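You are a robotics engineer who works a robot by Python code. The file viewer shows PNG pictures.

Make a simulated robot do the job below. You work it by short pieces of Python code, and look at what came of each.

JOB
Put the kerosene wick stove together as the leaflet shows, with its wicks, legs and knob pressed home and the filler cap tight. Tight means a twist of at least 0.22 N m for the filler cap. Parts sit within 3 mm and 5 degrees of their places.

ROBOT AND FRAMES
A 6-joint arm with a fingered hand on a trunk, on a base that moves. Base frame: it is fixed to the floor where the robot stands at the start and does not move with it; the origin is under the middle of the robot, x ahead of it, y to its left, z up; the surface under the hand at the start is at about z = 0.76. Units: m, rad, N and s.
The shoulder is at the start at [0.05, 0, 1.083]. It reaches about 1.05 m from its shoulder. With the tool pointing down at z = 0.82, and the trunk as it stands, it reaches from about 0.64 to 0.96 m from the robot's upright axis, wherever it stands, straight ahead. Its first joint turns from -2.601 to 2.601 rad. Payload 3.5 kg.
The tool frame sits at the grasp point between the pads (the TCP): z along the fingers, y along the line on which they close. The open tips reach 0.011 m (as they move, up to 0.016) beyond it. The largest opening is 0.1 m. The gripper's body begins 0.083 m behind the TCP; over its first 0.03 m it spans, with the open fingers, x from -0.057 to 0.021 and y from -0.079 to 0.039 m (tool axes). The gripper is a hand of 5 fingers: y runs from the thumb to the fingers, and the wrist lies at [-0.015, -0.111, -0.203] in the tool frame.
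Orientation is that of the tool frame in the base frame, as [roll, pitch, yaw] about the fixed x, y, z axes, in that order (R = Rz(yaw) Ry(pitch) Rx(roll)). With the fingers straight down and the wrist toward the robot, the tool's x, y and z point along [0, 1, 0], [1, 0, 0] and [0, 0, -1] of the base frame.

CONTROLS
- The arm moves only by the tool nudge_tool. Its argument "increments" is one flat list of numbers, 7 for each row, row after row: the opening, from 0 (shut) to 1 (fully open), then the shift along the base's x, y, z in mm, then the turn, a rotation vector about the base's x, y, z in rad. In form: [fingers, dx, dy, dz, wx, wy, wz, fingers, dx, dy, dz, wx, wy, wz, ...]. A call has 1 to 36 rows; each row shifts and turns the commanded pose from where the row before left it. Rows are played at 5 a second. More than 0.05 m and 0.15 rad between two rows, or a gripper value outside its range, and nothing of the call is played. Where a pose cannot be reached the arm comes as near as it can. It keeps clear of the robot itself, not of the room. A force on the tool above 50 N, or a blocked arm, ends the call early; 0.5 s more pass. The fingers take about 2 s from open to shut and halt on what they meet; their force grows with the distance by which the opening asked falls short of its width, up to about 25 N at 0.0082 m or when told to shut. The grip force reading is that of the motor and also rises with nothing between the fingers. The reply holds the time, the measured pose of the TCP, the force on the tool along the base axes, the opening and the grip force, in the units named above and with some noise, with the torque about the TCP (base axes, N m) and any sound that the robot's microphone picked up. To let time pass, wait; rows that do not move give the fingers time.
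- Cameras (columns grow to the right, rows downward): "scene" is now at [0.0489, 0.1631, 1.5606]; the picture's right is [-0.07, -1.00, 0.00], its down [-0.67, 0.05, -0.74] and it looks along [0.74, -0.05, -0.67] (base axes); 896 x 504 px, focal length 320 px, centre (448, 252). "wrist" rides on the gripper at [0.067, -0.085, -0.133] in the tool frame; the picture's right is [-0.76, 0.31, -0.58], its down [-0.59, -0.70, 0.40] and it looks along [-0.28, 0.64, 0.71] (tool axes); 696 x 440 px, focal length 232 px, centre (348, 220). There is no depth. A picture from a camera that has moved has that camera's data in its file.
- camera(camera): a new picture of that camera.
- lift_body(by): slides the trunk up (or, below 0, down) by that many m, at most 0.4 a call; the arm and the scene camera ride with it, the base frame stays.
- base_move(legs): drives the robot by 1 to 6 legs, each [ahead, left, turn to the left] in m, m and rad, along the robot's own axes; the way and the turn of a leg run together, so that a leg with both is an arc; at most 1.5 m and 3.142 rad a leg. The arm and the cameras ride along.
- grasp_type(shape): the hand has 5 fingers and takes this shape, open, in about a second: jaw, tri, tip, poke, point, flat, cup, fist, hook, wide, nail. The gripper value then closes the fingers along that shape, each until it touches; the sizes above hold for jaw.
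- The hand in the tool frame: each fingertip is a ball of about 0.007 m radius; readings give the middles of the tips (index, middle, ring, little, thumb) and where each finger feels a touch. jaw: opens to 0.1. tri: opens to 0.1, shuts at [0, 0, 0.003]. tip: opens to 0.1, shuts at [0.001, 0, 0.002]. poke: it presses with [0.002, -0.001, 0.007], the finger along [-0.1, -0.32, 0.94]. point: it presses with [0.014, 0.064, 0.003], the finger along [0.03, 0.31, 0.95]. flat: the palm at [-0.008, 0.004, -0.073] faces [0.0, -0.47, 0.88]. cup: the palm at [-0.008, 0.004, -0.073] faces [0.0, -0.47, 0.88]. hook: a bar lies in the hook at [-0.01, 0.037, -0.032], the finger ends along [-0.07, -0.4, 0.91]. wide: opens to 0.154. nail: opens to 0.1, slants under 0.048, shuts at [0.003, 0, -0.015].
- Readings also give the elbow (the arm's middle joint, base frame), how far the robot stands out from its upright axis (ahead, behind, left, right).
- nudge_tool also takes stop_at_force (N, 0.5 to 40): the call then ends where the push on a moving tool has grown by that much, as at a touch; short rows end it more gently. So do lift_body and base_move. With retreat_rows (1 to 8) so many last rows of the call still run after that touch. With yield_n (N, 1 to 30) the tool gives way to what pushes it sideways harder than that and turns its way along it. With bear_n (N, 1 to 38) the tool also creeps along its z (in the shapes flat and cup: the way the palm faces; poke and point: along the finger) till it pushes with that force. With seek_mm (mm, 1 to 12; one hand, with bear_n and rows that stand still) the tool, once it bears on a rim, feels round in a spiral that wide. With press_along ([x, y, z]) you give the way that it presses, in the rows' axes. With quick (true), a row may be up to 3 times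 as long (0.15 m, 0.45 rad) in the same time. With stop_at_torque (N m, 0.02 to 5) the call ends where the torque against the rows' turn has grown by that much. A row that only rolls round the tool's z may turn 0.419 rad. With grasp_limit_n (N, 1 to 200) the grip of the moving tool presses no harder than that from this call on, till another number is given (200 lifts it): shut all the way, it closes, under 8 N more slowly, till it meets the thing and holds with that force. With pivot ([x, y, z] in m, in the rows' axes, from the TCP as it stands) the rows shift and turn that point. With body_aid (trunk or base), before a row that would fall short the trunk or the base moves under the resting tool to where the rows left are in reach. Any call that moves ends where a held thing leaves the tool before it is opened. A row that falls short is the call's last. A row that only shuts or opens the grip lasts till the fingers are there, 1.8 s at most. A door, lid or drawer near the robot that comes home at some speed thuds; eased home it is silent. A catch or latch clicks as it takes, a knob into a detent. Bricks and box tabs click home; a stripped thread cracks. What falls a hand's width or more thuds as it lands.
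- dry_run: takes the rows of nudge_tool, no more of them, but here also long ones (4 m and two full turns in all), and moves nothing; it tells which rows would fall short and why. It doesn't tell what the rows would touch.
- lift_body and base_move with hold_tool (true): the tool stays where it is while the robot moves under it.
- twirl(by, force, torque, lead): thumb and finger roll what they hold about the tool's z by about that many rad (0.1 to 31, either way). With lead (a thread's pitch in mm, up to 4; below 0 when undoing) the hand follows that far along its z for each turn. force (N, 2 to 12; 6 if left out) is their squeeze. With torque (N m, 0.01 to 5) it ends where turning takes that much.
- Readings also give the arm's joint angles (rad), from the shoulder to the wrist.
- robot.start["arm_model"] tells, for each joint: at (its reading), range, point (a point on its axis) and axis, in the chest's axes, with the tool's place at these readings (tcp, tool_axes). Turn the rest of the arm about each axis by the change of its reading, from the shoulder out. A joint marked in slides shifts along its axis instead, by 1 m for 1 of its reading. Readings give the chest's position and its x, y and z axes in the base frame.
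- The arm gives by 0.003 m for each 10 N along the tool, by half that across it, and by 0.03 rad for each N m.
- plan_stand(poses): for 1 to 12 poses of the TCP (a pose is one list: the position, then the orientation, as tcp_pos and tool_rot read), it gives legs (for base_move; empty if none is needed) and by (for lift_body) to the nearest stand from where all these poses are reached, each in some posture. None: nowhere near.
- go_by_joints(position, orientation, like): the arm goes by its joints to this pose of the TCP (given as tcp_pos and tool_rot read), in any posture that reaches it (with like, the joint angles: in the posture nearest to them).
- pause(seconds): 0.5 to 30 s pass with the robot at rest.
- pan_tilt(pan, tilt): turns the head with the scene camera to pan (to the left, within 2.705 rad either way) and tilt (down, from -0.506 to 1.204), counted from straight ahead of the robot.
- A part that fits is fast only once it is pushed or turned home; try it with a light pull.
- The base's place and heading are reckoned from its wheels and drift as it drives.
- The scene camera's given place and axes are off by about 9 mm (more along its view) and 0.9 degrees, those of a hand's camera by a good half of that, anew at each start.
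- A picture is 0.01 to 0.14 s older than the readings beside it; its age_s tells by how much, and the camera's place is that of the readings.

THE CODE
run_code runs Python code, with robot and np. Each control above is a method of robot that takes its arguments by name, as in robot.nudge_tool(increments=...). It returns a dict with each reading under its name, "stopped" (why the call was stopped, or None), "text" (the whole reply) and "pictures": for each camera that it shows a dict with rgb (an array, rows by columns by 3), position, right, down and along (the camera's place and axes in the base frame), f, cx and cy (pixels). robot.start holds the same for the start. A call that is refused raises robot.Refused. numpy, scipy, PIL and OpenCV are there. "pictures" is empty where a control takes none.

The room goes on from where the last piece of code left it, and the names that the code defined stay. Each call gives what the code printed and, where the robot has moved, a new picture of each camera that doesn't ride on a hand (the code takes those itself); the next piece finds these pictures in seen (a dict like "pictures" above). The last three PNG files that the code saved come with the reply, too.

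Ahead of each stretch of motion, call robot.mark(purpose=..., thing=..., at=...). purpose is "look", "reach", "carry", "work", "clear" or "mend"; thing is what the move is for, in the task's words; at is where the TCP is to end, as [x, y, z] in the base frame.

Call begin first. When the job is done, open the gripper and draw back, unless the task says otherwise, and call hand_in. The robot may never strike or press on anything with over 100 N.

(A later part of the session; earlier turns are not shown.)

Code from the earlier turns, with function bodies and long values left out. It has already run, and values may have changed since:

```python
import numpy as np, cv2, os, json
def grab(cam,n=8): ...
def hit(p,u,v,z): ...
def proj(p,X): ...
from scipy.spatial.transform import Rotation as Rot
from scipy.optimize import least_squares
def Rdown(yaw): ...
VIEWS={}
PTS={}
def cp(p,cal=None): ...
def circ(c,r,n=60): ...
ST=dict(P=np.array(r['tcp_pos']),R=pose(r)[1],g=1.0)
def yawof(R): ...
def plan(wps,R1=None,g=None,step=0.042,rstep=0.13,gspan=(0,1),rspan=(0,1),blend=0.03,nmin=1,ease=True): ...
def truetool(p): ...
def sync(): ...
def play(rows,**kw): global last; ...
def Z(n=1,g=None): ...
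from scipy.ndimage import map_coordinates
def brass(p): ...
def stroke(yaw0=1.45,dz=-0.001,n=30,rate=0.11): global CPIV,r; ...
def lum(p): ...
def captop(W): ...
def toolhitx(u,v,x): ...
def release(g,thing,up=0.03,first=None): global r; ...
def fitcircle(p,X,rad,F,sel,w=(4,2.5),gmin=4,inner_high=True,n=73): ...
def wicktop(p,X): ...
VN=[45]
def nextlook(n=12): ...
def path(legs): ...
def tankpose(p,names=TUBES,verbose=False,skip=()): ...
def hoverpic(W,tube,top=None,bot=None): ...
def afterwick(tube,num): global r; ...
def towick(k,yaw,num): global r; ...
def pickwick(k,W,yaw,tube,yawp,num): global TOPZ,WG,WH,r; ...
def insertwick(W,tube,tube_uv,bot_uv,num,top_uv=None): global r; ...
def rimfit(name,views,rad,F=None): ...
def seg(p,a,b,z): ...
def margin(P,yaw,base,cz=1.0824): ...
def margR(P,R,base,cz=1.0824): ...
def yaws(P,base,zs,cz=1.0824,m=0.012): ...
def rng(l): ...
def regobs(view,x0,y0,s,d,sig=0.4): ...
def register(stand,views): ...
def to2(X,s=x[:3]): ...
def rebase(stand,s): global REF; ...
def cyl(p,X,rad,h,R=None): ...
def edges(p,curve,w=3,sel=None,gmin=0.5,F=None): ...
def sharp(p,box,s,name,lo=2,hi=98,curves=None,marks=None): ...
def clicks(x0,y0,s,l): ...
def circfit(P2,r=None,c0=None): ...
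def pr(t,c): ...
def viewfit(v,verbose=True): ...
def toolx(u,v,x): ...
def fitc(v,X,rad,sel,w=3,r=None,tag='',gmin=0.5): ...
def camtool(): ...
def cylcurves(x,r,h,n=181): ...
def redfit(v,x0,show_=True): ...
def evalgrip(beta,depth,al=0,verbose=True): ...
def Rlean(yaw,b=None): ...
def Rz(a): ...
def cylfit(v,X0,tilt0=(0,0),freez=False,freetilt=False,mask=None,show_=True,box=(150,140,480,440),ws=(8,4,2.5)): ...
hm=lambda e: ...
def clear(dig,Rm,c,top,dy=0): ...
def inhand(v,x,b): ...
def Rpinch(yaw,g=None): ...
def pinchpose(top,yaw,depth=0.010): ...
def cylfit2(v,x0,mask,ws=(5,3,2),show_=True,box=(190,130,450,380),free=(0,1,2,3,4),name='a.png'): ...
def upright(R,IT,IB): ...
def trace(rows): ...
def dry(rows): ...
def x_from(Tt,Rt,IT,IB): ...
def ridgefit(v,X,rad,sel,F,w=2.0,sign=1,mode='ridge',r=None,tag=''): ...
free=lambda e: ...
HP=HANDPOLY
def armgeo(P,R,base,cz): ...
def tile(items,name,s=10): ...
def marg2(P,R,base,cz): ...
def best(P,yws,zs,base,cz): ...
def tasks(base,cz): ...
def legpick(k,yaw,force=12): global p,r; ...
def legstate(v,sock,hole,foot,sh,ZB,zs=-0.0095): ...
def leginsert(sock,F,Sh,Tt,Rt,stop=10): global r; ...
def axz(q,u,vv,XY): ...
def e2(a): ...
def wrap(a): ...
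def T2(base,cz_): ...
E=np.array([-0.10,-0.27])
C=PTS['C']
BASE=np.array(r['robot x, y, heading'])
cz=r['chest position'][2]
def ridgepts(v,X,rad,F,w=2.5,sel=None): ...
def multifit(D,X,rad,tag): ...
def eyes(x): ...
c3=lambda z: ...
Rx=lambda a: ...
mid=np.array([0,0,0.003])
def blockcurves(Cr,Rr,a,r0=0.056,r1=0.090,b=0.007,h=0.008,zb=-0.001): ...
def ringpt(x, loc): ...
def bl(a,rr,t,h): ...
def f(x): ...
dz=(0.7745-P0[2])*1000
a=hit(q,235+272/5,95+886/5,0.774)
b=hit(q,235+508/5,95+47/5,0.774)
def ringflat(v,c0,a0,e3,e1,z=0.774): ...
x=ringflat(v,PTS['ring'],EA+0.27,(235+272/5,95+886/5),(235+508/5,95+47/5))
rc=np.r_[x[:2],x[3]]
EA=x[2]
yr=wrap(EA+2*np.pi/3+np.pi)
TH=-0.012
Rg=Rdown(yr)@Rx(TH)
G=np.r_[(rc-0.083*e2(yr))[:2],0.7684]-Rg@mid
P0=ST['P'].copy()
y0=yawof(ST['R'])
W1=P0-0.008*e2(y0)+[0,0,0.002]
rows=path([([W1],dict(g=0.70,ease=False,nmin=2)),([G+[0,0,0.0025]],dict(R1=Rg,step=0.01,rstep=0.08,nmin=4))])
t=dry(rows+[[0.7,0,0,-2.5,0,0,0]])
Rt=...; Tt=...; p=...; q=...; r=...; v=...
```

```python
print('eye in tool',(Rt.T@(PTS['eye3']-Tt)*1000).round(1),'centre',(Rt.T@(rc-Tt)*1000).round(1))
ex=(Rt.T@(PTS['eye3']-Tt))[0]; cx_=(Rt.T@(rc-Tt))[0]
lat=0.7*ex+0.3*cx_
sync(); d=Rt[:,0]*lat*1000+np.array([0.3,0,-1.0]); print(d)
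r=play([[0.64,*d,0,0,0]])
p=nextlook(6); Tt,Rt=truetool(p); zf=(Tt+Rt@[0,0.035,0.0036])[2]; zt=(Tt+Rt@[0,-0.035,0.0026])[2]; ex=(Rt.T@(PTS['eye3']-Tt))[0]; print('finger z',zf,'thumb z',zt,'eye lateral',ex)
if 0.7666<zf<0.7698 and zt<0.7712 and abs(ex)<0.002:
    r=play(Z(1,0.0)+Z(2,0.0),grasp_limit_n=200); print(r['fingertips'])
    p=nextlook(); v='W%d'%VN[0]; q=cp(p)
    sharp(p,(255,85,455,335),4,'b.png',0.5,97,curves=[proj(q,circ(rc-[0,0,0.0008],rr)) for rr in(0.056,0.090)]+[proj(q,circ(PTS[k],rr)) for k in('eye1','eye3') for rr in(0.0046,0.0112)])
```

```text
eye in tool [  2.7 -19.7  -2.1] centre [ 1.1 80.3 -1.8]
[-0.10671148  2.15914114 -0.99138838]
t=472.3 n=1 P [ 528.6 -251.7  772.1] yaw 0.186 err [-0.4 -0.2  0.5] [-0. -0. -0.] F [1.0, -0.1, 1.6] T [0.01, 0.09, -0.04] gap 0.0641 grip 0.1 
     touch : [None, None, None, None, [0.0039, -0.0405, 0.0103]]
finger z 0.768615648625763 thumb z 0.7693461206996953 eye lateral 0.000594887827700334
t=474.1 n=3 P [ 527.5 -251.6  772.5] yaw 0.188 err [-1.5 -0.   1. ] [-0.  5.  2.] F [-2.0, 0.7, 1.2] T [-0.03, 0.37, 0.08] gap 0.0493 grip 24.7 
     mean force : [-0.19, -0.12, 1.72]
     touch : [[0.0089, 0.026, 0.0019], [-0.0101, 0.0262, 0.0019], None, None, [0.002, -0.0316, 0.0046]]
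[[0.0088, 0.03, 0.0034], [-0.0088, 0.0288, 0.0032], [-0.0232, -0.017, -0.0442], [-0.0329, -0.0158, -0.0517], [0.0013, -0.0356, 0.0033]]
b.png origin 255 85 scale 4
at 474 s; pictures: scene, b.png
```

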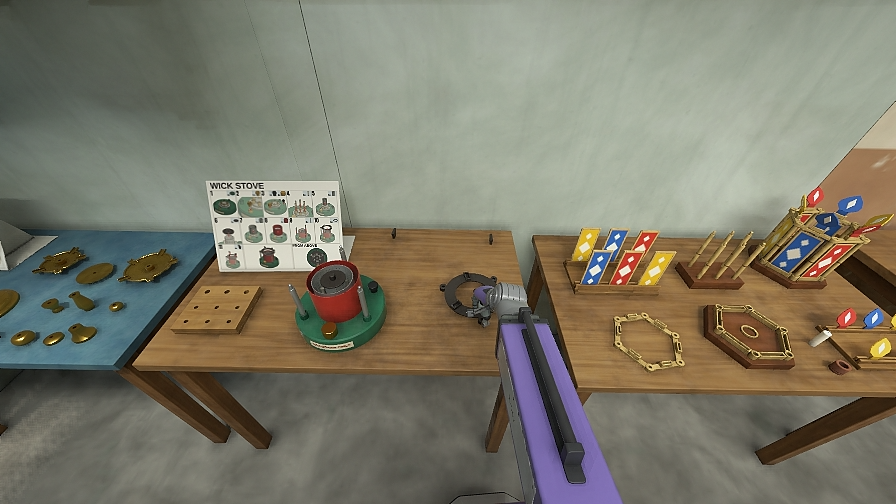

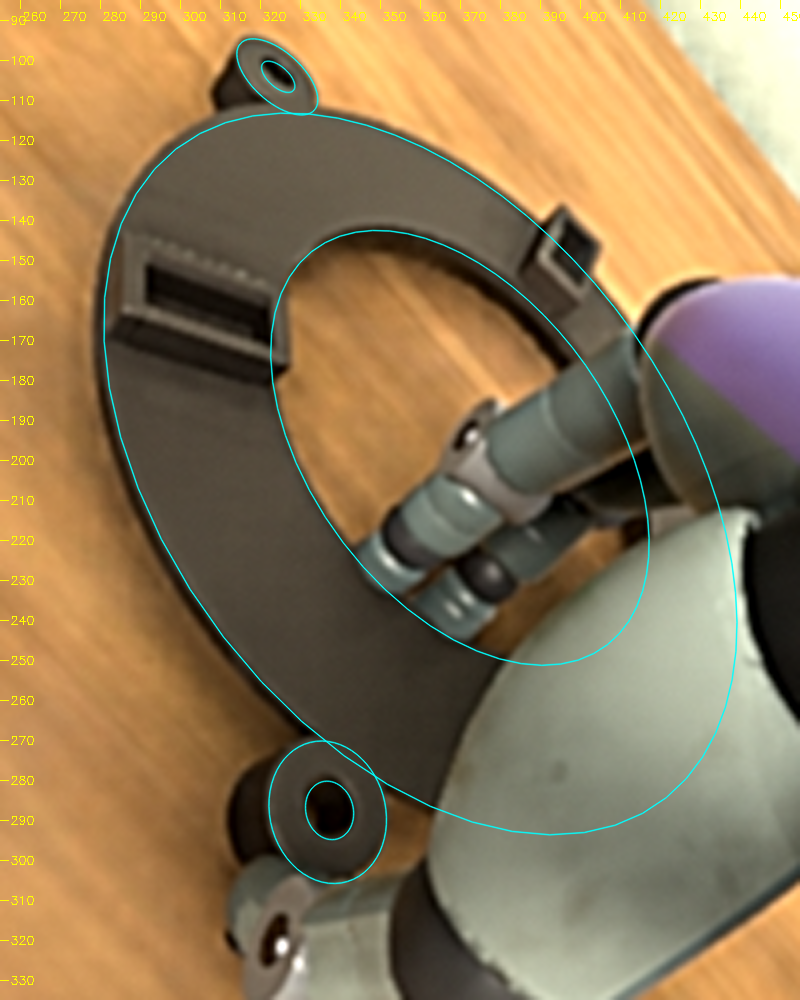

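```python
robot.mark(purpose='carry',thing='ring',at=[float(x) for x in np.r_[(C-0.081*e2(0.981))[:2],0.952]])
sync(); r=play([[0,1.5,0.3,3,0,0,0],[0,2.5,0.5,7,0,0,0],[0,3.5,0.7,10,0,0,0],[0,3,0.6,8,0,0,0],[0,1,0.2,3,0,0,0]]); print(r['fingertips'])
p=nextlook(); v='W%d'%VN[0]; q=cp(p)
sharp(p,(255,85,455,335),4,'b.png',0.5,97);
ps=grab('scene',8); sharp(ps,(425,245,545,345),8,'a.png',0.5,99.5);
```

```text
t=475.9 n=5 P [ 541.4 -248.5  805.5] yaw 0.189 err [2.4 0.8 1.9] [-3. -9.  1.] F [-0.4, -0.4, 0.4] T [0.01, 0.0, -0.02] gap 0.012 grip 0.1 STOP stopped in row 5: the held thing left the tool; the commanded pose is now the measured one
     stopped in row 5 : the held thing left the tool; the commanded pose is now the measured one
[[0.0082, 0.0172, 0.0035], [-0.0087, 0.0133, 0.0041], [-0.0237, -0.0167, -0.041], [-0.0333, -0.0159, -0.0489], [0.0005, -0.0135, 0.0029]]
b.png origin 255 85 scale 4
a.png origin 425 245 scale 8
at 476 s; pictures: scene, b.png, a.png
```

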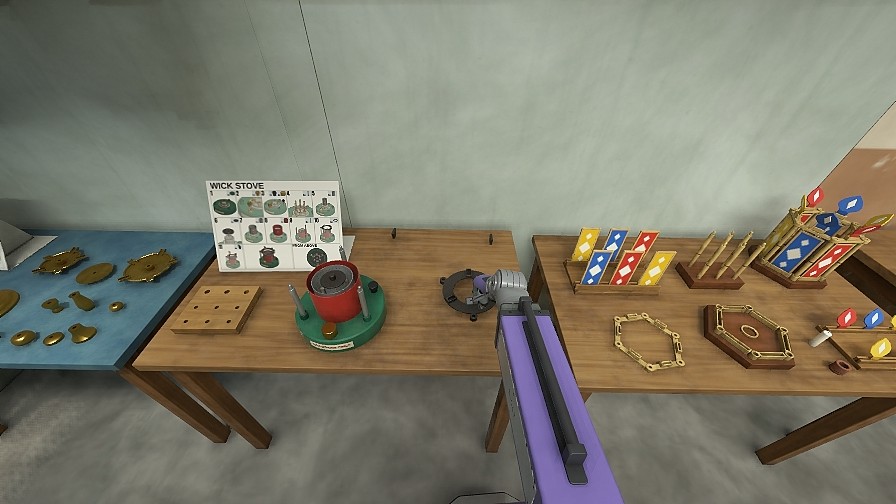

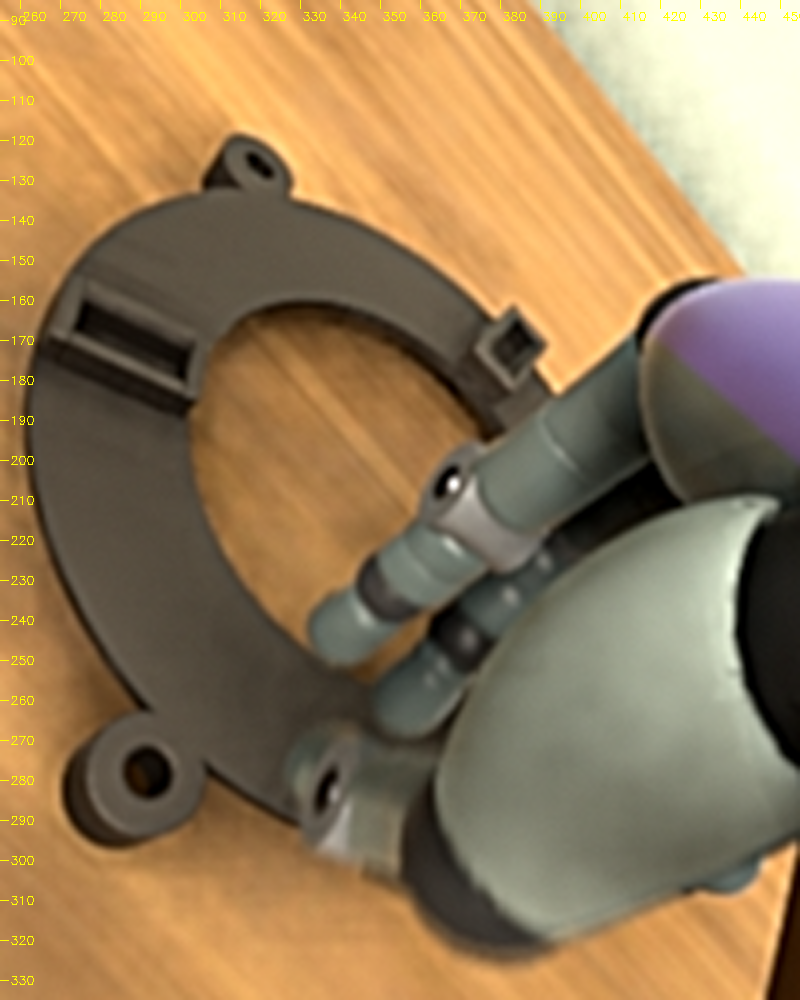

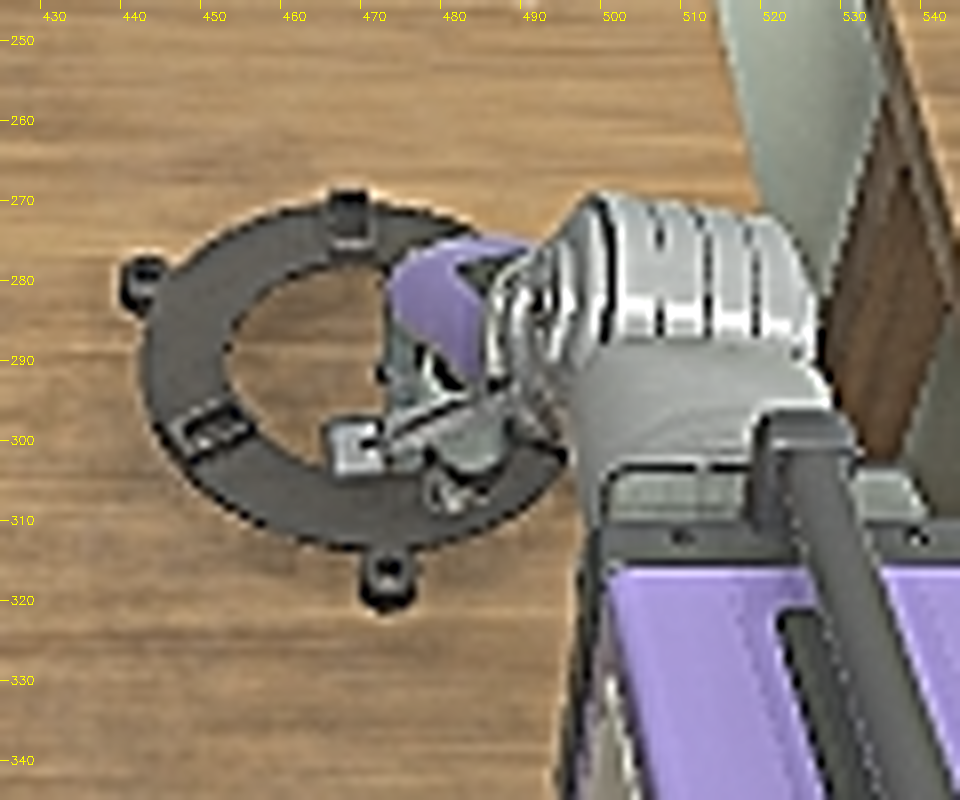

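```python
x=ringflat(v,PTS['ring'],EA-0.2,(255+148/4,85+772/4),(255+259/4,85+165/4))
rc=np.r_[x[:2],x[3]]; EA=x[2]; PTS['ring']=rc.copy(); PTS.update(eyes(np.r_[rc,EA,0.1]))
q=cp(p)
def bc(q,a,rc=None,**k): 
    rc=PTS['ring'] if rc is None else rc
    t_,b_=blockcurves(rc,np.eye(3),a,**k); return [proj(q,t_),proj(q,b_)]
kw=dict(r0=0.057,r1=0.089,b=0.0078,h=0.0068)
sharp(p,(260,148,314,194),18,'a.png',0.5,80,curves=bc(q,EA+np.pi/3,**kw))
sharp(p,(362,156,402,196),22,'b.png',0.5,75,curves=bc(q,EA-np.pi/3,**kw))
sharp(p,(260,148,314,194),18,'c.png',0.5,80);
```

```text
[ 0.62182073 -0.23131745  1.03967501  0.77498491] [ 0.02 -0.07 -0.1   0.16  0.33]
a.png origin 260 148 scale 18
b.png origin 362 156 scale 22
c.png origin 260 148 scale 18
at 476 s; pictures: a.png, b.png, c.png
```

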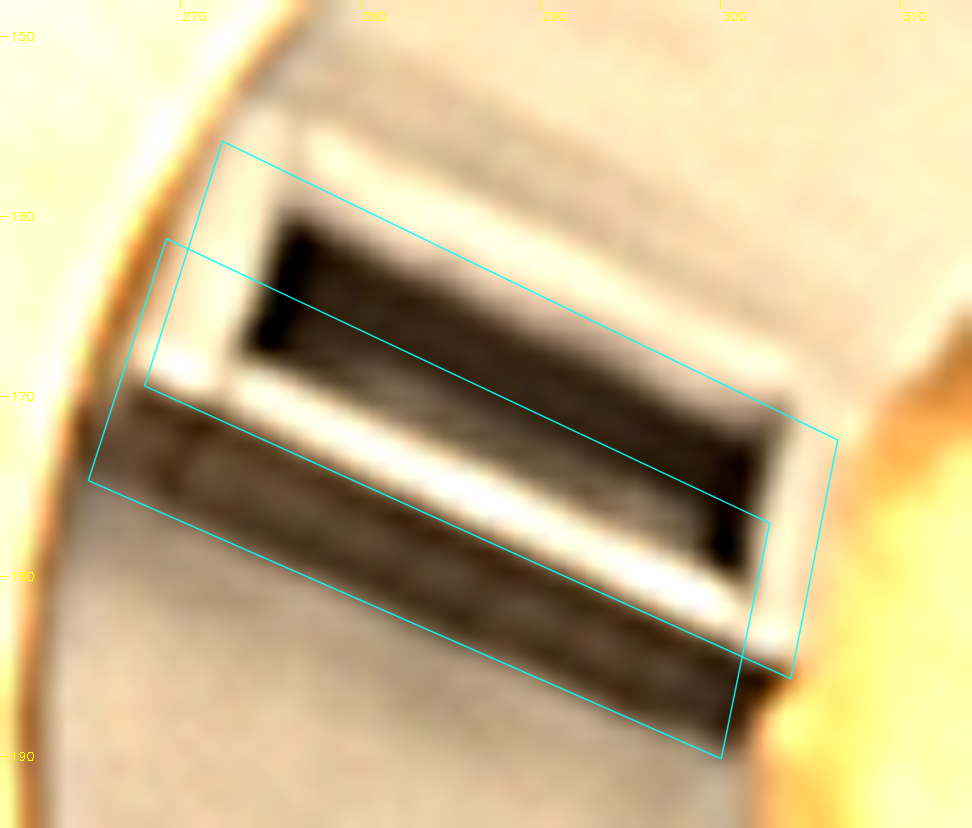

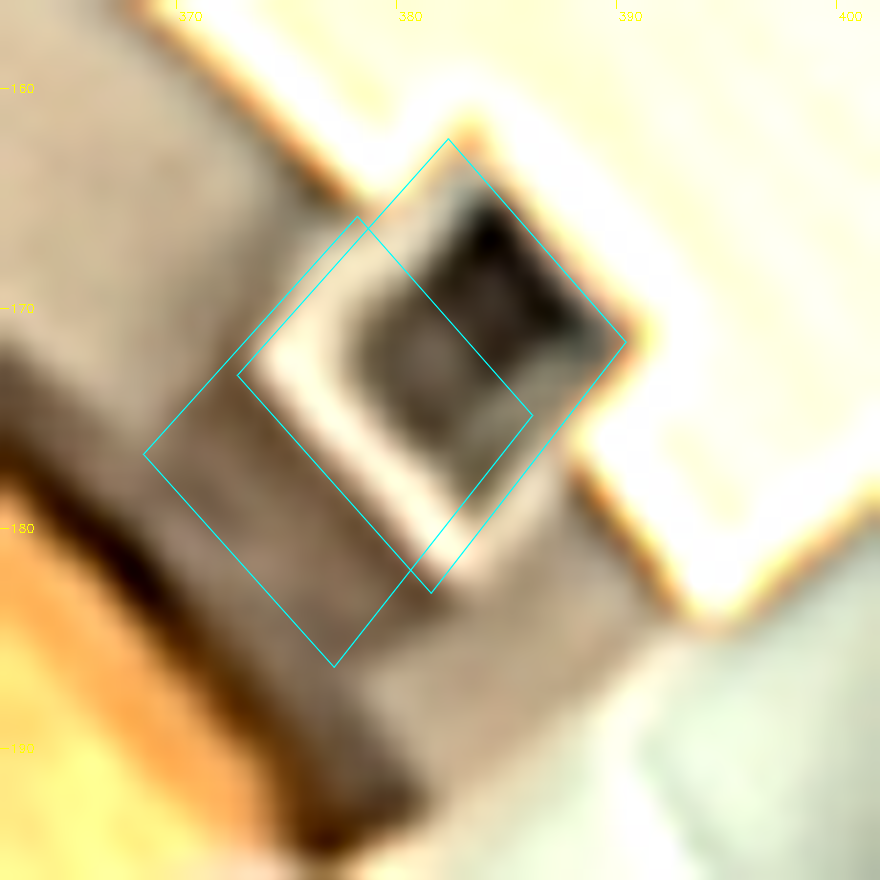

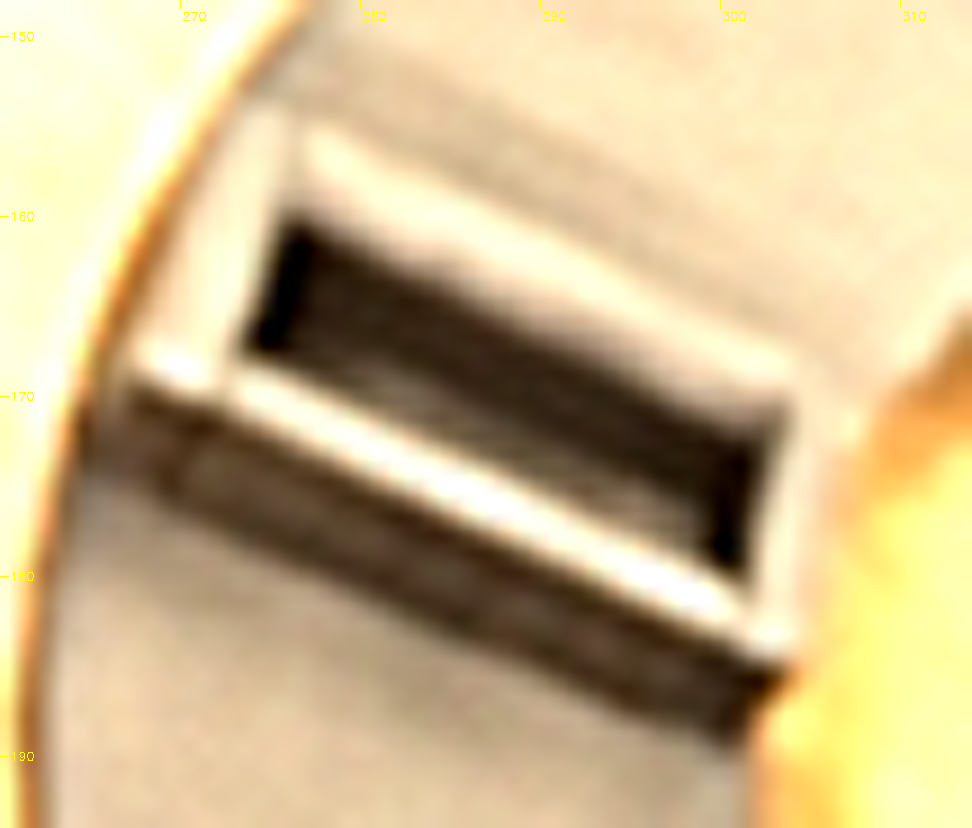

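```python
aA=EA-np.pi/3+0.003; TH=0.168; Rg=Rdown(aA)@Rx(TH)
G=np.r_[(rc+0.0728*e2(aA))[:2],0.7748]-Rg@np.array([0,0,0.0031])
print('G',G,'finger z',(G+Rg@[0,0.0235,0.0035])[2],'thumb z',(G+Rg@[0,-0.0235,0.0027])[2],marg2(G,Rg,BASE,cz))
sync(); ST['g']=0.14
rows=plan([G+[-0.01,0,0.034],G+[0,0,0.004]],R1=Rg,g=0.48,step=0.028,rspan=(0,0.8),gspan=(0,0.6),blend=0.015); t=dry(rows); print(t,len(rows))
if 'every row' in t:
    robot.mark(purpose='mend',thing='ring',at=[float(x) for x in G])
    r=play(rows[:-2]); p=nextlook(6); Tt,Rt=truetool(p); print('now',Tt, 'gap',r['finger_gap'])
    v='W%d'%VN[0]; q=cp(p)
    kw=dict(r0=0.0565,r1=0.0895,b=0.0085,h=0.007)
    sharp(p,(180,180,470,440),4,'b.png',0.5,97,curves=[proj(q,circ(rc-[0,0,0.001],rr)) for rr in(0.056,0.090)]+[proj(q,circ(PTS[k],0.0046)) for k in('eye1','eye2')]+bc(q,aA,**kw))
```

```text
G [ 0.69513833 -0.23164903  0.77785636] finger z 0.7704761767375712 thumb z 0.7791238232624289 0.038905365064094144
every row is in reach 8
t=478.2 n=6 P [ 685.8 -233.8  804.3] yaw -0.008 err [ 0.1 -2.  -1. ] [ 2.  1. -3.] F [0.0, 0.2, -0.2] T [-0.02, 0.02, 0.01] gap 0.0475 grip 0.0 
now [ 0.6858054  -0.23383194  0.80432593] gap 0.0475
b.png origin 180 180 scale 4
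at 478 s; pictures: scene, b.png
```

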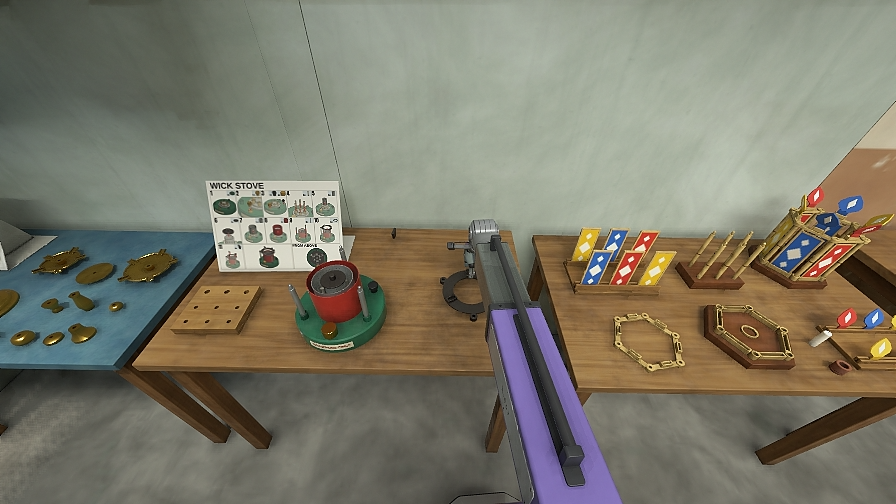

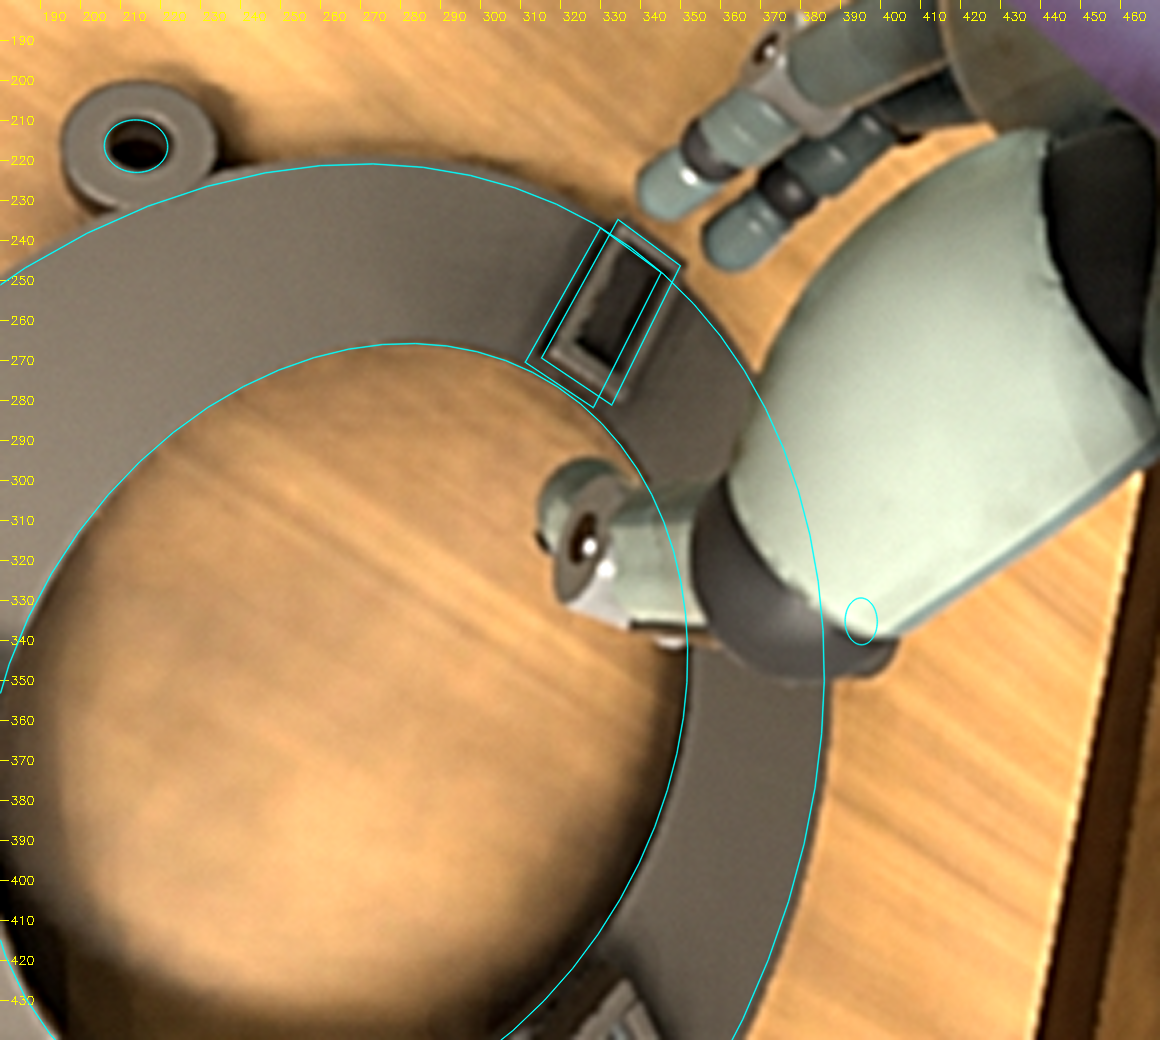

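```python
sync(); rows=plan([G+[-0.001,0,0.014],G+[0,0,0.001]],R1=Rg,step=0.012,blend=0.01)
r=play(rows); p=nextlook(); v='W%d'%VN[0]; q=cp(p); Tt,Rt=truetool(p); print((Tt-G)*1000,r['fingertips'])
def ringedges(v,x,mask,w=2.5,show_=None):
    """silhouette points of the band's top edges, the eyes' tops and their holes"""
    p=VIEWS[v]; q=cp(p); o=np.array(q['position']); Rr=Rot.from_rotvec(x[3:6]).as_matrix(); out=[]
    items=[('out',np.array([0,0,-0.001]),0.090,1),('in',np.array([0,0,-0.001]),0.056,-1)]+[('eye%d'%i,0.1*e2(a),0.0112,1) for i,a in enumerate((0,2*np.pi/3,-2*np.pi/3))]+[('hole%d'%i,0.1*e2(a),0.0046,0) for i,a in enumerate((0,2*np.pi/3,-2*np.pi/3))]
    for nm,c,rad,sg in items:
        n=240 if rad>0.02 else 36; A=np.linspace(0,2*np.pi,n,endpoint=False); U=np.c_[np.cos(A),np.sin(A),0*A]; L=c+rad*U; X=x[:3]+L@Rr.T
        front=((X-o)@np.array(q['along']))>0.03; uv=proj(q,X); uv2=proj(q,X+0.0005*U@Rr.T); tg=proj(q,X+0.0005*np.cross([0,0,1],U)@Rr.T)-uv
        nr=np.c_[tg[:,1],-tg[:,0]]; nr/=np.linalg.norm(nr,axis=1)[:,None]
        away=(((X-o)/np.linalg.norm(X-o,axis=1)[:,None])*(U@Rr.T)).sum(1)*sg
        ok=front&(uv[:,0]>4)&(uv[:,0]<692)&(uv[:,1]>4)&(uv[:,1]<436)&mask(uv)
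        if sg: ok&=away>0.02
        if nm in('in','out'):
            ok&=np.abs((A-np.pi/3+np.pi/3)%(2*np.pi/3)-np.pi/3)>0.27
            if nm=='out': ok&=np.abs((A+np.pi/3)%(2*np.pi/3)-np.pi/3)>0.17
        if nm.startswith('eye'): ok&=np.linalg.norm(L[:,:2],axis=1)>0.095
        s=np.arange(-w,w+.01,0.1); pts=uv[:,None]+nr[:,None]*s[None,:,None]; img=np.sqrt(p['f32'][...,0]) 
        val=map_coordinates(p['f32'][...,0],[pts[...,1]-.5,pts[...,0]-.5],order=3,mode='nearest'); g=np.abs(np.gradient(val,axis=1)); k=g.argmax(1); ok&=(k>1)&(k<len(s)-2)&(g.max(1)>0.6)
        for i in np.where(ok)[0]: out.append((nm,L[i],uv[i]+nr[i]*s[k[i]],nr[i],U[i]))
    return out
def ringfit(v,x0,mask,ws=(5,2.5,2),prior=None,verbose=True):
    x=np.array(x0,float); q=cp(VIEWS[v])
    for w in ws:
        E=ringedges(v,x,mask,w); L=np.array([e[1] for e in E]); uv=np.array([e[2] for e in E]); nr=np.array([e[3] for e in E])
        def f(y):
            X=y[:3]+L@Rot.from_rotvec(y[3:6]).as_matrix().T; res=((proj(q,X)-uv)*nr).sum(1)/0.3
            return res if prior is None else np.r_[res,prior(y)]
        s=least_squares(f,x,x_scale=[1e-3]*3+[1e-2]*3,loss='cauchy',f_scale=1.5); x=s.x
    Rr=Rot.from_rotvec(x[3:6]).as_matrix()
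    if verbose:
        nms=[e[0] for e in E]; print(v,'centre',(x[:3]*1000).round(1),'angle %.4f'%np.arctan2(Rr[1,0],Rr[0,0]),'normal',(Rr[:2,2]*1000).round(0),{k:(nms.count(k),round(float(np.median(np.abs(s.fun[:len(E)][np.array(nms)==k])*0.3)),2)) for k in sorted(set(nms))},'sd',(np.sqrt(np.diag(np.linalg.inv(s.jac.T@s.jac)))*1000).round(1))
    return x,E
def ringcurves(q,x):
    A=np.linspace(0,2*np.pi,181); o=np.array(q['position']); cs=[]
    def add(c,rad):
        X=np.array([ringpt(x,c+rad*e2(a)) for a in A]); ok=((X-o)@np.array(q['along']))>0.04
        idx=np.where(ok)[0]
        for seg in np.split(idx,np.where(np.diff(idx)>1)[0]+1):
            if len(seg)>1: cs.append(proj(q,X[seg]))
    for rr in(0.056,0.09): add(np.array([0,0,-0.001]),rr)
    for a in(0,2*np.pi/3,-2*np.pi/3): add(0.1*e2(a),0.0112); add(0.1*e2(a),0.0046)
    Rr=Rot.from_rotvec(x[3:6]).as_matrix()
    for a in(np.pi/3,np.pi,-np.pi/3):
        c=blockcurves(x[:3],Rr,a,r0=0.0565,r1=0.0895,b=0.0085,h=0.007)[0]
        if (((c-o)@np.array(q['along']))>0.04).all(): cs.append(proj(q,c))
    return cs
from matplotlib.path import Path as MP
HP=MP([(308,300),(325,280),(325,232),(335,215),(360,175),(420,145),(696,230),(696,440),(590,440),(470,305),(405,355),(360,355),(312,335)])
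mask=lambda uv:~HP.contains_points(uv)
x,E=ringfit(v,np.r_[rc,0,0,EA],mask)
sharp(p,(150,170,470,440),4,'b.png',0.5,97,curves=ringcurves(q,x),marks=[e[2] for e in E[::3]]);
```

```text
t=479.5 n=4 P [ 696.2 -230.3  778.3] yaw -0.007 err [ 1.1  1.4 -0.5] [ 3.  1. -3.] F [-0.2, -0.1, 0.2] T [-0.01, 0.02, -0.03] gap 0.0487 grip 0.1 
[1.08082157 1.35958719 0.48279082] [[0.0094, 0.031, 0.0044], [-0.0095, 0.0317, 0.0034], [-0.0242, -0.0164, -0.0414], [-0.0333, -0.0159, -0.0489], [-0.0002, -0.0308, 0.0027]]
Traceback (most recent call last):
  File "code206", line 49, in <module>
    from matplotlib.path import Path as MP
ModuleNotFoundError: No module named 'matplotlib'
at 480 s; pictures: scene
```

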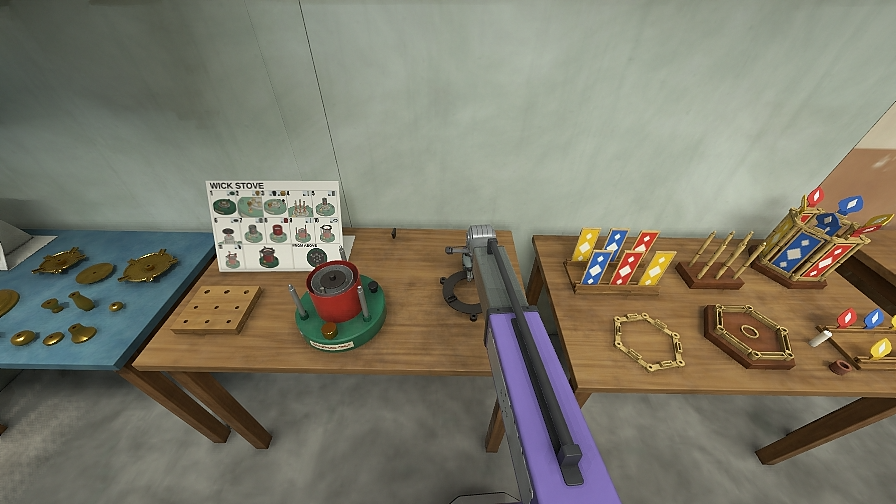

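```python
def polymask(poly):
    M=np.zeros((440,696),np.uint8); cv2.fillPoly(M,[np.array(poly,np.int32)],1)
    return lambda uv:M[np.clip(uv[:,1],0,439).astype(int),np.clip(uv[:,0],0,695).astype(int)]==0
mask=polymask([(308,300),(325,280),(325,232),(335,215),(360,175),(420,145),(696,230),(696,440),(590,440),(470,305),(405,355),(360,355),(312,335)])
x,E=ringfit(v,np.r_[rc,0,0,EA],mask)
sharp(p,(150,170,470,440),4,'b.png',0.5,97,curves=ringcurves(q,x),marks=[e[2] for e in E[::3]])
Rr=Rot.from_rotvec(x[3:6]).as_matrix(); Rb=Rr@Rz(-np.pi/3)
for nm,t_ in(('index',[0.009,0.0235,0.0036]),('middle',[-0.009,0.0235,0.0036]),('thumb',[0,-0.0235,0.0027])): print(nm,(Rb.T@(Tt+Rt@np.array(t_)-x[:3])*1000).round(1))
```

```text
W167 centre [ 622.6 -231.9  778.4] angle 1.0397 normal [66. -8.] {'eye0': (18, 0.32), 'eye2': (15, 0.3), 'hole0': (36, 0.25), 'hole2': (35, 0.3), 'in': (13, 0.12), 'out': (34, 0.73)} sd [0.1 0.  0.2 2.  3.7 0.5]
b.png origin 150 170 scale 4
index [96.4 11.2 -1.3]
middle [96.4 -6.8 -1.3]
thumb [49.8  2.2  4.5]
at 480 s; pictures: b.png
```

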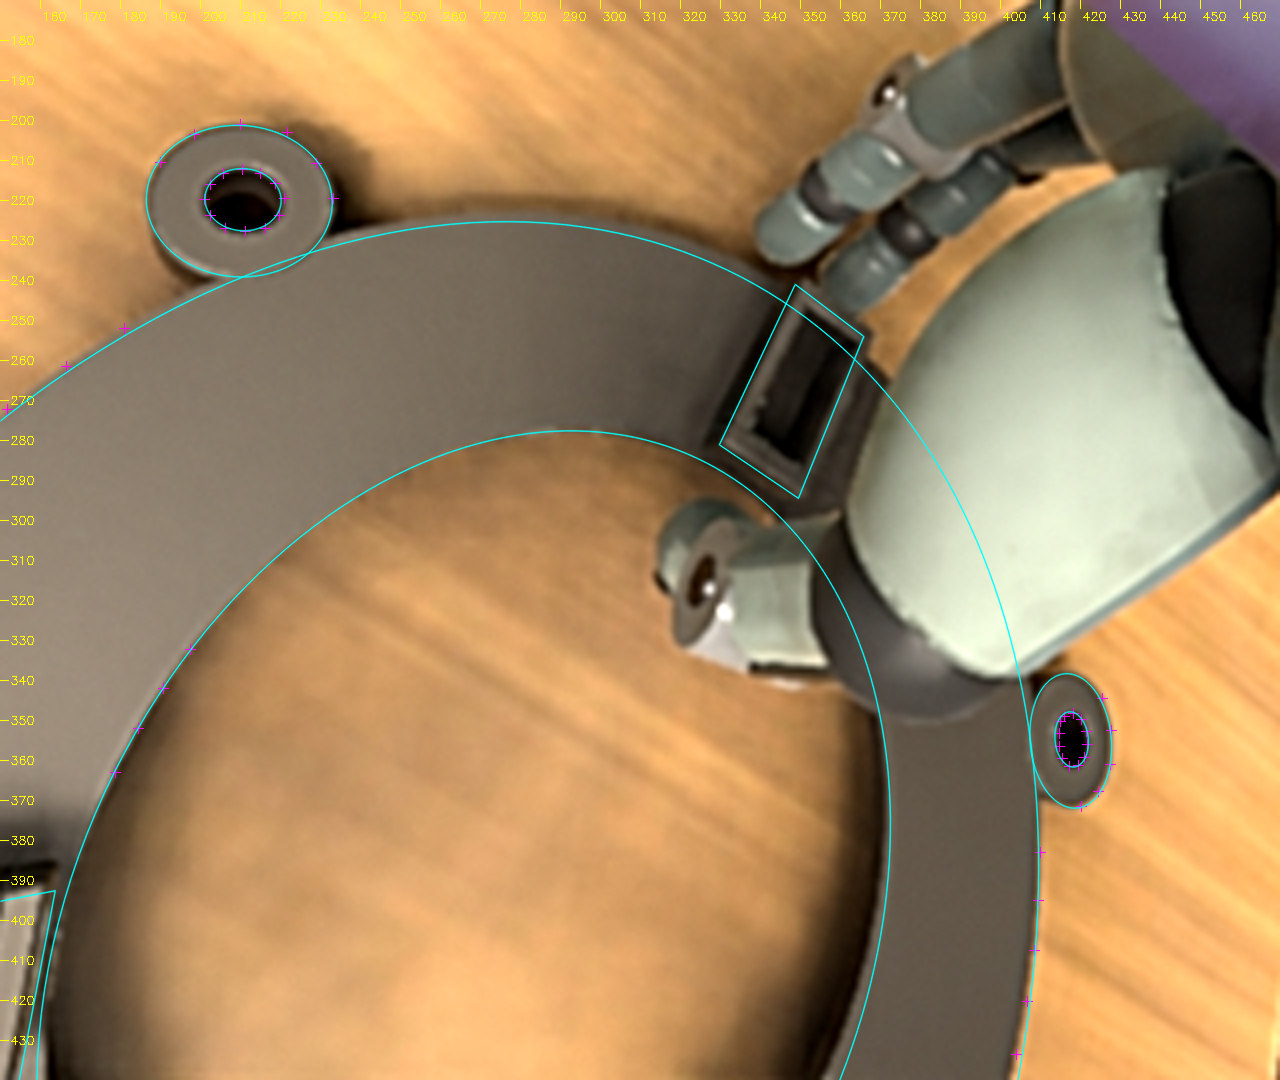

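```python
RM=dict(ro=0.090,ri=0.056,re=0.0112,rh=0.0046,zb=-0.001)
def ringedges(v,x,mask,w=2.5,gmin=0.5):
    p=VIEWS[v]; q=cp(p); o=np.array(q['position']); Rr=Rot.from_rotvec(x[3:6]).as_matrix(); out=[]
    ea=(0,2*np.pi/3,-2*np.pi/3)
    items=[('ro',np.zeros(3),1),('ri',np.zeros(3),-1)]+[('re%d'%i,0.1*e2(a),1) for i,a in enumerate(ea)]+[('rh%d'%i,0.1*e2(a),0) for i,a in enumerate(ea)]
    f_=p['f32']; ch=(f_[...,0]-f_[...,2]); lum=f_.mean(2)
    for nm,c,sg in items:
        rad=RM[nm[:2]]; n=240 if rad>0.02 else 36; A=np.linspace(0,2*np.pi,n,endpoint=False); U=np.c_[np.cos(A),np.sin(A),0*A]; L=c+rad*U+[0,0,RM['zb']*(rad>0.02)]; X=x[:3]+L@Rr.T
        front=((X-o)@np.array(q['along']))>0.03; uv=proj(q,X); tg=proj(q,X+0.0005*np.cross([0,0,1],U)@Rr.T)-uv
        nr=np.c_[tg[:,1],-tg[:,0]]; nr/=np.linalg.norm(nr,axis=1)[:,None]
        away=(((X-o)/np.linalg.norm(X-o,axis=1)[:,None])*(U@Rr.T)).sum(1)*sg
        ok=front&(uv[:,0]>4)&(uv[:,0]<692)&(uv[:,1]>4)&(uv[:,1]<436)&mask(uv)
        if sg: ok&=away>0.0
        if nm in('ri','ro'):
            ok&=np.abs(A%(2*np.pi/3)-np.pi/3)>0.24
            if nm=='ro': ok&=np.abs((A+np.pi/3)%(2*np.pi/3)-np.pi/3)>0.17
        if nm.startswith('re'): ok&=np.linalg.norm(L[:,:2],axis=1)>0.095
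        s=np.arange(-w,w+.01,0.1); pts=uv[:,None]+nr[:,None]*s[None,:,None]
        val=np.stack([map_coordinates(f_[...,k],[pts[...,1]-.5,pts[...,0]-.5],order=3,mode='nearest') for k in range(3)],-1)
        g=np.linalg.norm(np.gradient(val,axis=1),axis=2); k=g.argmax(1); ok&=(k>1)&(k<len(s)-2)&(g.max(1)>gmin)
        for i in np.where(ok)[0]: out.append((nm,c,uv[i]+nr[i]*s[k[i]],nr[i],U[i]))
    return out
def ringL(E,M=None):
    M=M or RM; return np.array([e[1]+M[e[0][:2]]*e[4]+[0,0,M['zb']*(e[0] in('ro','ri'))] for e in E])
def ringfit(v,x0,mask,ws=(4,2.5,2),prior=None,verbose=True,gmin=0.5):
    x=np.array(x0,float); q=cp(VIEWS[v])
    for w in ws:
        E=ringedges(v,x,mask,w,gmin); L=ringL(E); uv=np.array([e[2] for e in E]); nr=np.array([e[3] for e in E])
        def f(y):
            X=y[:3]+L@Rot.from_rotvec(y[3:6]).as_matrix().T; res=((proj(q,X)-uv)*nr).sum(1)/0.3
            return res if prior is None else np.r_[res,prior(y)]
        s=least_squares(f,x,x_scale=[1e-3]*3+[1e-2]*3,loss='cauchy',f_scale=1.5); x=s.x
    Rr=Rot.from_rotvec(x[3:6]).as_matrix()
    if verbose:
        nms=[e[0] for e in E]; print(v,'centre',(x[:3]*1000).round(1),'angle %.4f'%np.arctan2(Rr[1,0],Rr[0,0]),'normal',(Rr[:2,2]*1000).round(0),{k:(nms.count(k),round(float(np.median(np.abs(s.fun[:len(E)][np.array(nms)==k])*0.3)),2)) for k in sorted(set(nms))},'sd',(np.sqrt(np.diag(np.linalg.inv(s.jac.T@s.jac)))*1000).round(1))
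    return x,E
# calibrate the model: flat ring, two views
m166=mask
Es={v_:ringedges(v_,np.r_[rc,0,0,EA],mask,3.0,0.3) for v_ in('W166','W167')}
keys=['ro','ri','re','rh','zb']
def f(y):
    M=dict(zip(keys,y[:5])); out=[]
    for j,(v_,E) in enumerate(Es.items()):
        z=y[5+6*j:11+6*j]; q_=cp(VIEWS[v_]); X=z[:3]+ringL(E,M)@Rot.from_rotvec(z[3:]).as_matrix().T
        out+=list(((proj(q_,X)-np.array([e[2] for e in E]))*np.array([e[3] for e in E])).sum(1)/0.3)+list(z[3:5]/0.0004)
    return np.array(out)
s=least_squares(f,np.r_[[RM[k] for k in keys],rc,0,0,EA,rc,0,0,EA],x_scale=1e-3,loss='cauchy',f_scale=1.5); print((s.x*1000).round(1),np.median(np.abs(s.fun))*0.3)
RM.update(dict(zip(keys,s.x[:5])))
x,E=ringfit(v,s.x[11:17],mask,gmin=0.3); xf=s.x[11:17]
sharp(p,(150,170,470,440),4,'b.png',0.5,97,curves=ringcurves(q,xf),marks=[e[2] for e in E[::3]])
Rb=Rot.from_rotvec(xf[3:6]).as_matrix()@Rz(-np.pi/3)
for nm,t_ in(('index',[0.009,0.0235,0.0036]),('middle',[-0.009,0.0235,0.0036]),('thumb',[0,-0.0235,0.0027])): print(nm,(Rb.T@(Tt+Rt@np.array(t_)-xf[:3])*1000).round(1))
```

```text
[ 9.0800e+01  5.5700e+01  1.1300e+01  4.6000e+00  3.0000e-01  6.2240e+02
 -2.3150e+02  7.7540e+02  0.0000e+00 -0.0000e+00  1.0384e+03  6.2260e+02
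 -2.3170e+02  7.7460e+02  1.0000e-01 -1.0000e-01  1.0370e+03] 0.1131649516811557
W167 centre [ 622.6 -231.7  774.6] angle 1.0371 normal [-1. -1.] {'re0': (19, 0.13), 're2': (16, 0.09), 'rh0': (36, 0.2), 'rh2': (36, 0.4), 'ri': (40, 0.15), 'ro': (60, 0.1)} sd [0.  0.  0.1 1.3 2.  0.4]
b.png origin 150 170 scale 4
index [96.1 11.2 -3.7]
middle [96.1 -6.8 -3.8]
thumb [49.9  2.1  5.1]
at 480 s; pictures: b.png
```

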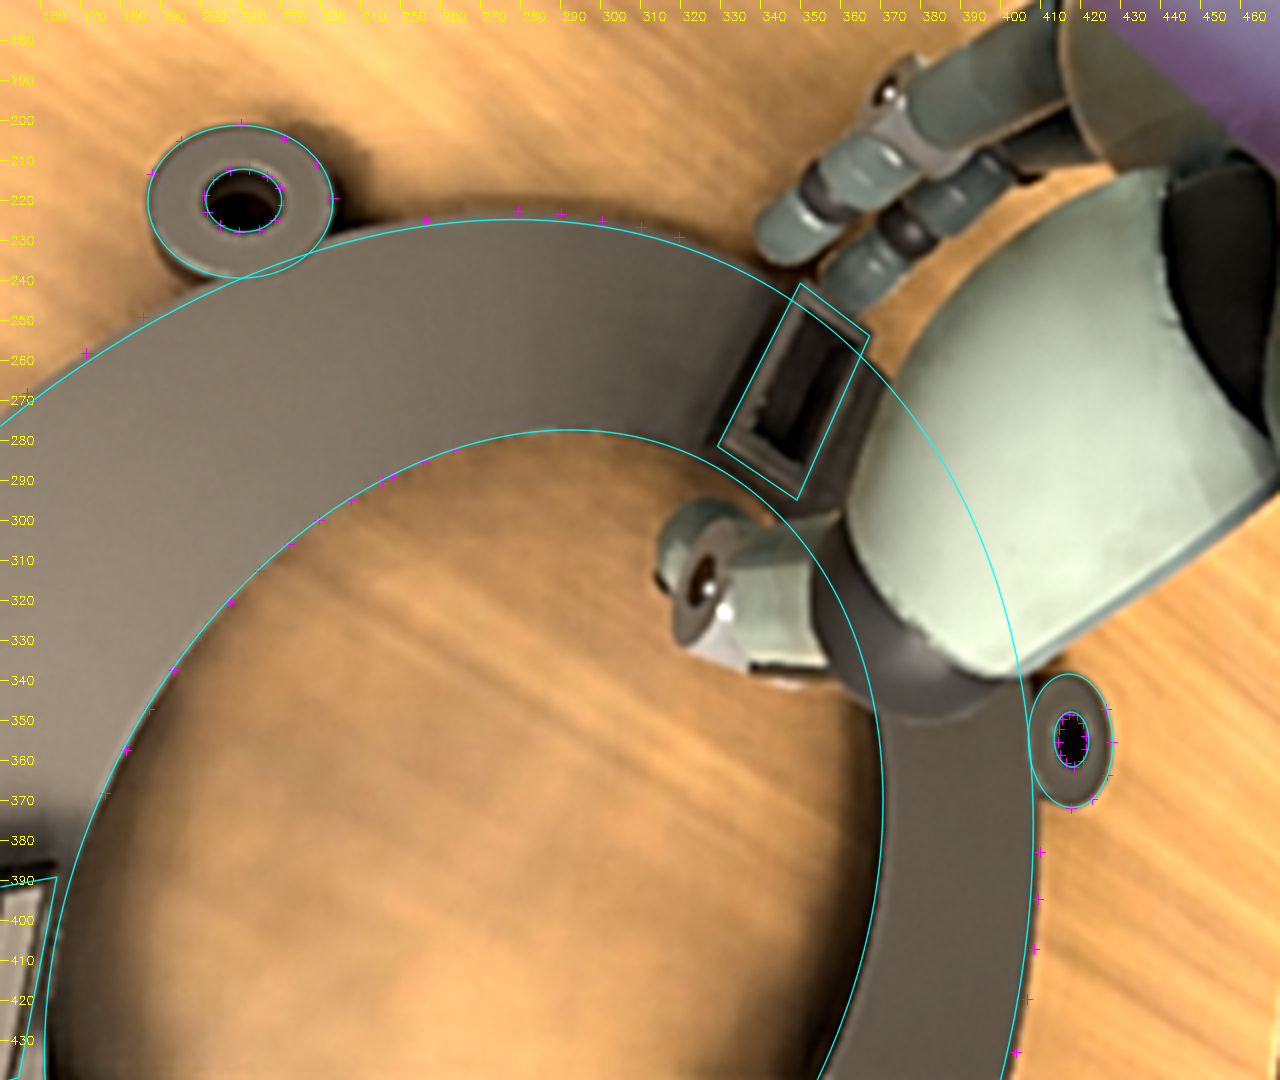

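```python
r=play([[0.44,0.1,-2.0,-0.4,0,0,0]])
p=nextlook(6); Tt,Rt=truetool(p)
tl=Rb.T@(Tt+Rt@np.array([0,-0.0235,0.0027])-xf[:3]); fl_=Rb.T@(Tt+Rt@np.array([0,0.0235,0.0036])-xf[:3]); print(tl*1000,fl_*1000)
if 0.003<tl[2]<0.006 and -0.006<fl_[2]<-0.002 and abs(tl[1])<0.0015:
    r=play(Z(1,0.0)+Z(2,0.0),grasp_limit_n=200); print(r['fingertips'])
    p=nextlook(); v='W%d'%VN[0]; q=cp(p); x,E=ringfit(v,xf,mask,gmin=0.3)
    sharp(p,(150,170,470,440),4,'b.png',0.5,97,curves=ringcurves(q,x))
```

```text
t=480.2 n=1 P [ 696.5 -232.2  778.9] yaw -0.007 err [1.2 1.5 0.4] [ 3.  1. -3.] F [-0.1, -0.6, -0.6] T [0.03, 0.01, 0.02] gap 0.0425 grip 0.1 
[50.21931484  0.18205263  5.59611925] [96.39719195  0.33638668 -3.20103063]
t=482.0 n=3 P [ 696.4 -231.7  778.4] yaw -0.001 err [ 1.2  2.  -0.1] [ 3. -2.  3.] F [0.7, -1.3, -0.6] T [0.03, -0.03, -0.04] gap 0.0245 grip 25.2 
     mean force : [0.08, 0.16, 0.15]
     touch : [[0.0091, 0.0149, 0.0056], [-0.0094, 0.017, 0.0018], None, None, [-0.0003, -0.0172, 0.0026]]
[[0.01, 0.0193, 0.0035], [-0.0082, 0.0197, 0.0024], [-0.0228, -0.0189, -0.0499], [-0.0315, -0.0183, -0.0587], [-0.0001, -0.0212, 0.0018]]
W169 centre [ 622.3 -231.3  775.4] angle 1.0381 normal [-3. -0.] {'re0': (19, 0.23), 're2': (16, 0.1), 'rh0': (36, 0.25), 'rh2': (35, 0.41), 'ri': (37, 0.09), 'ro': (57, 0.12)} sd [0.  0.  0.1 1.3 2.  0.4]
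b.png origin 150 170 scale 4
at 482 s; pictures: scene, b.png
```

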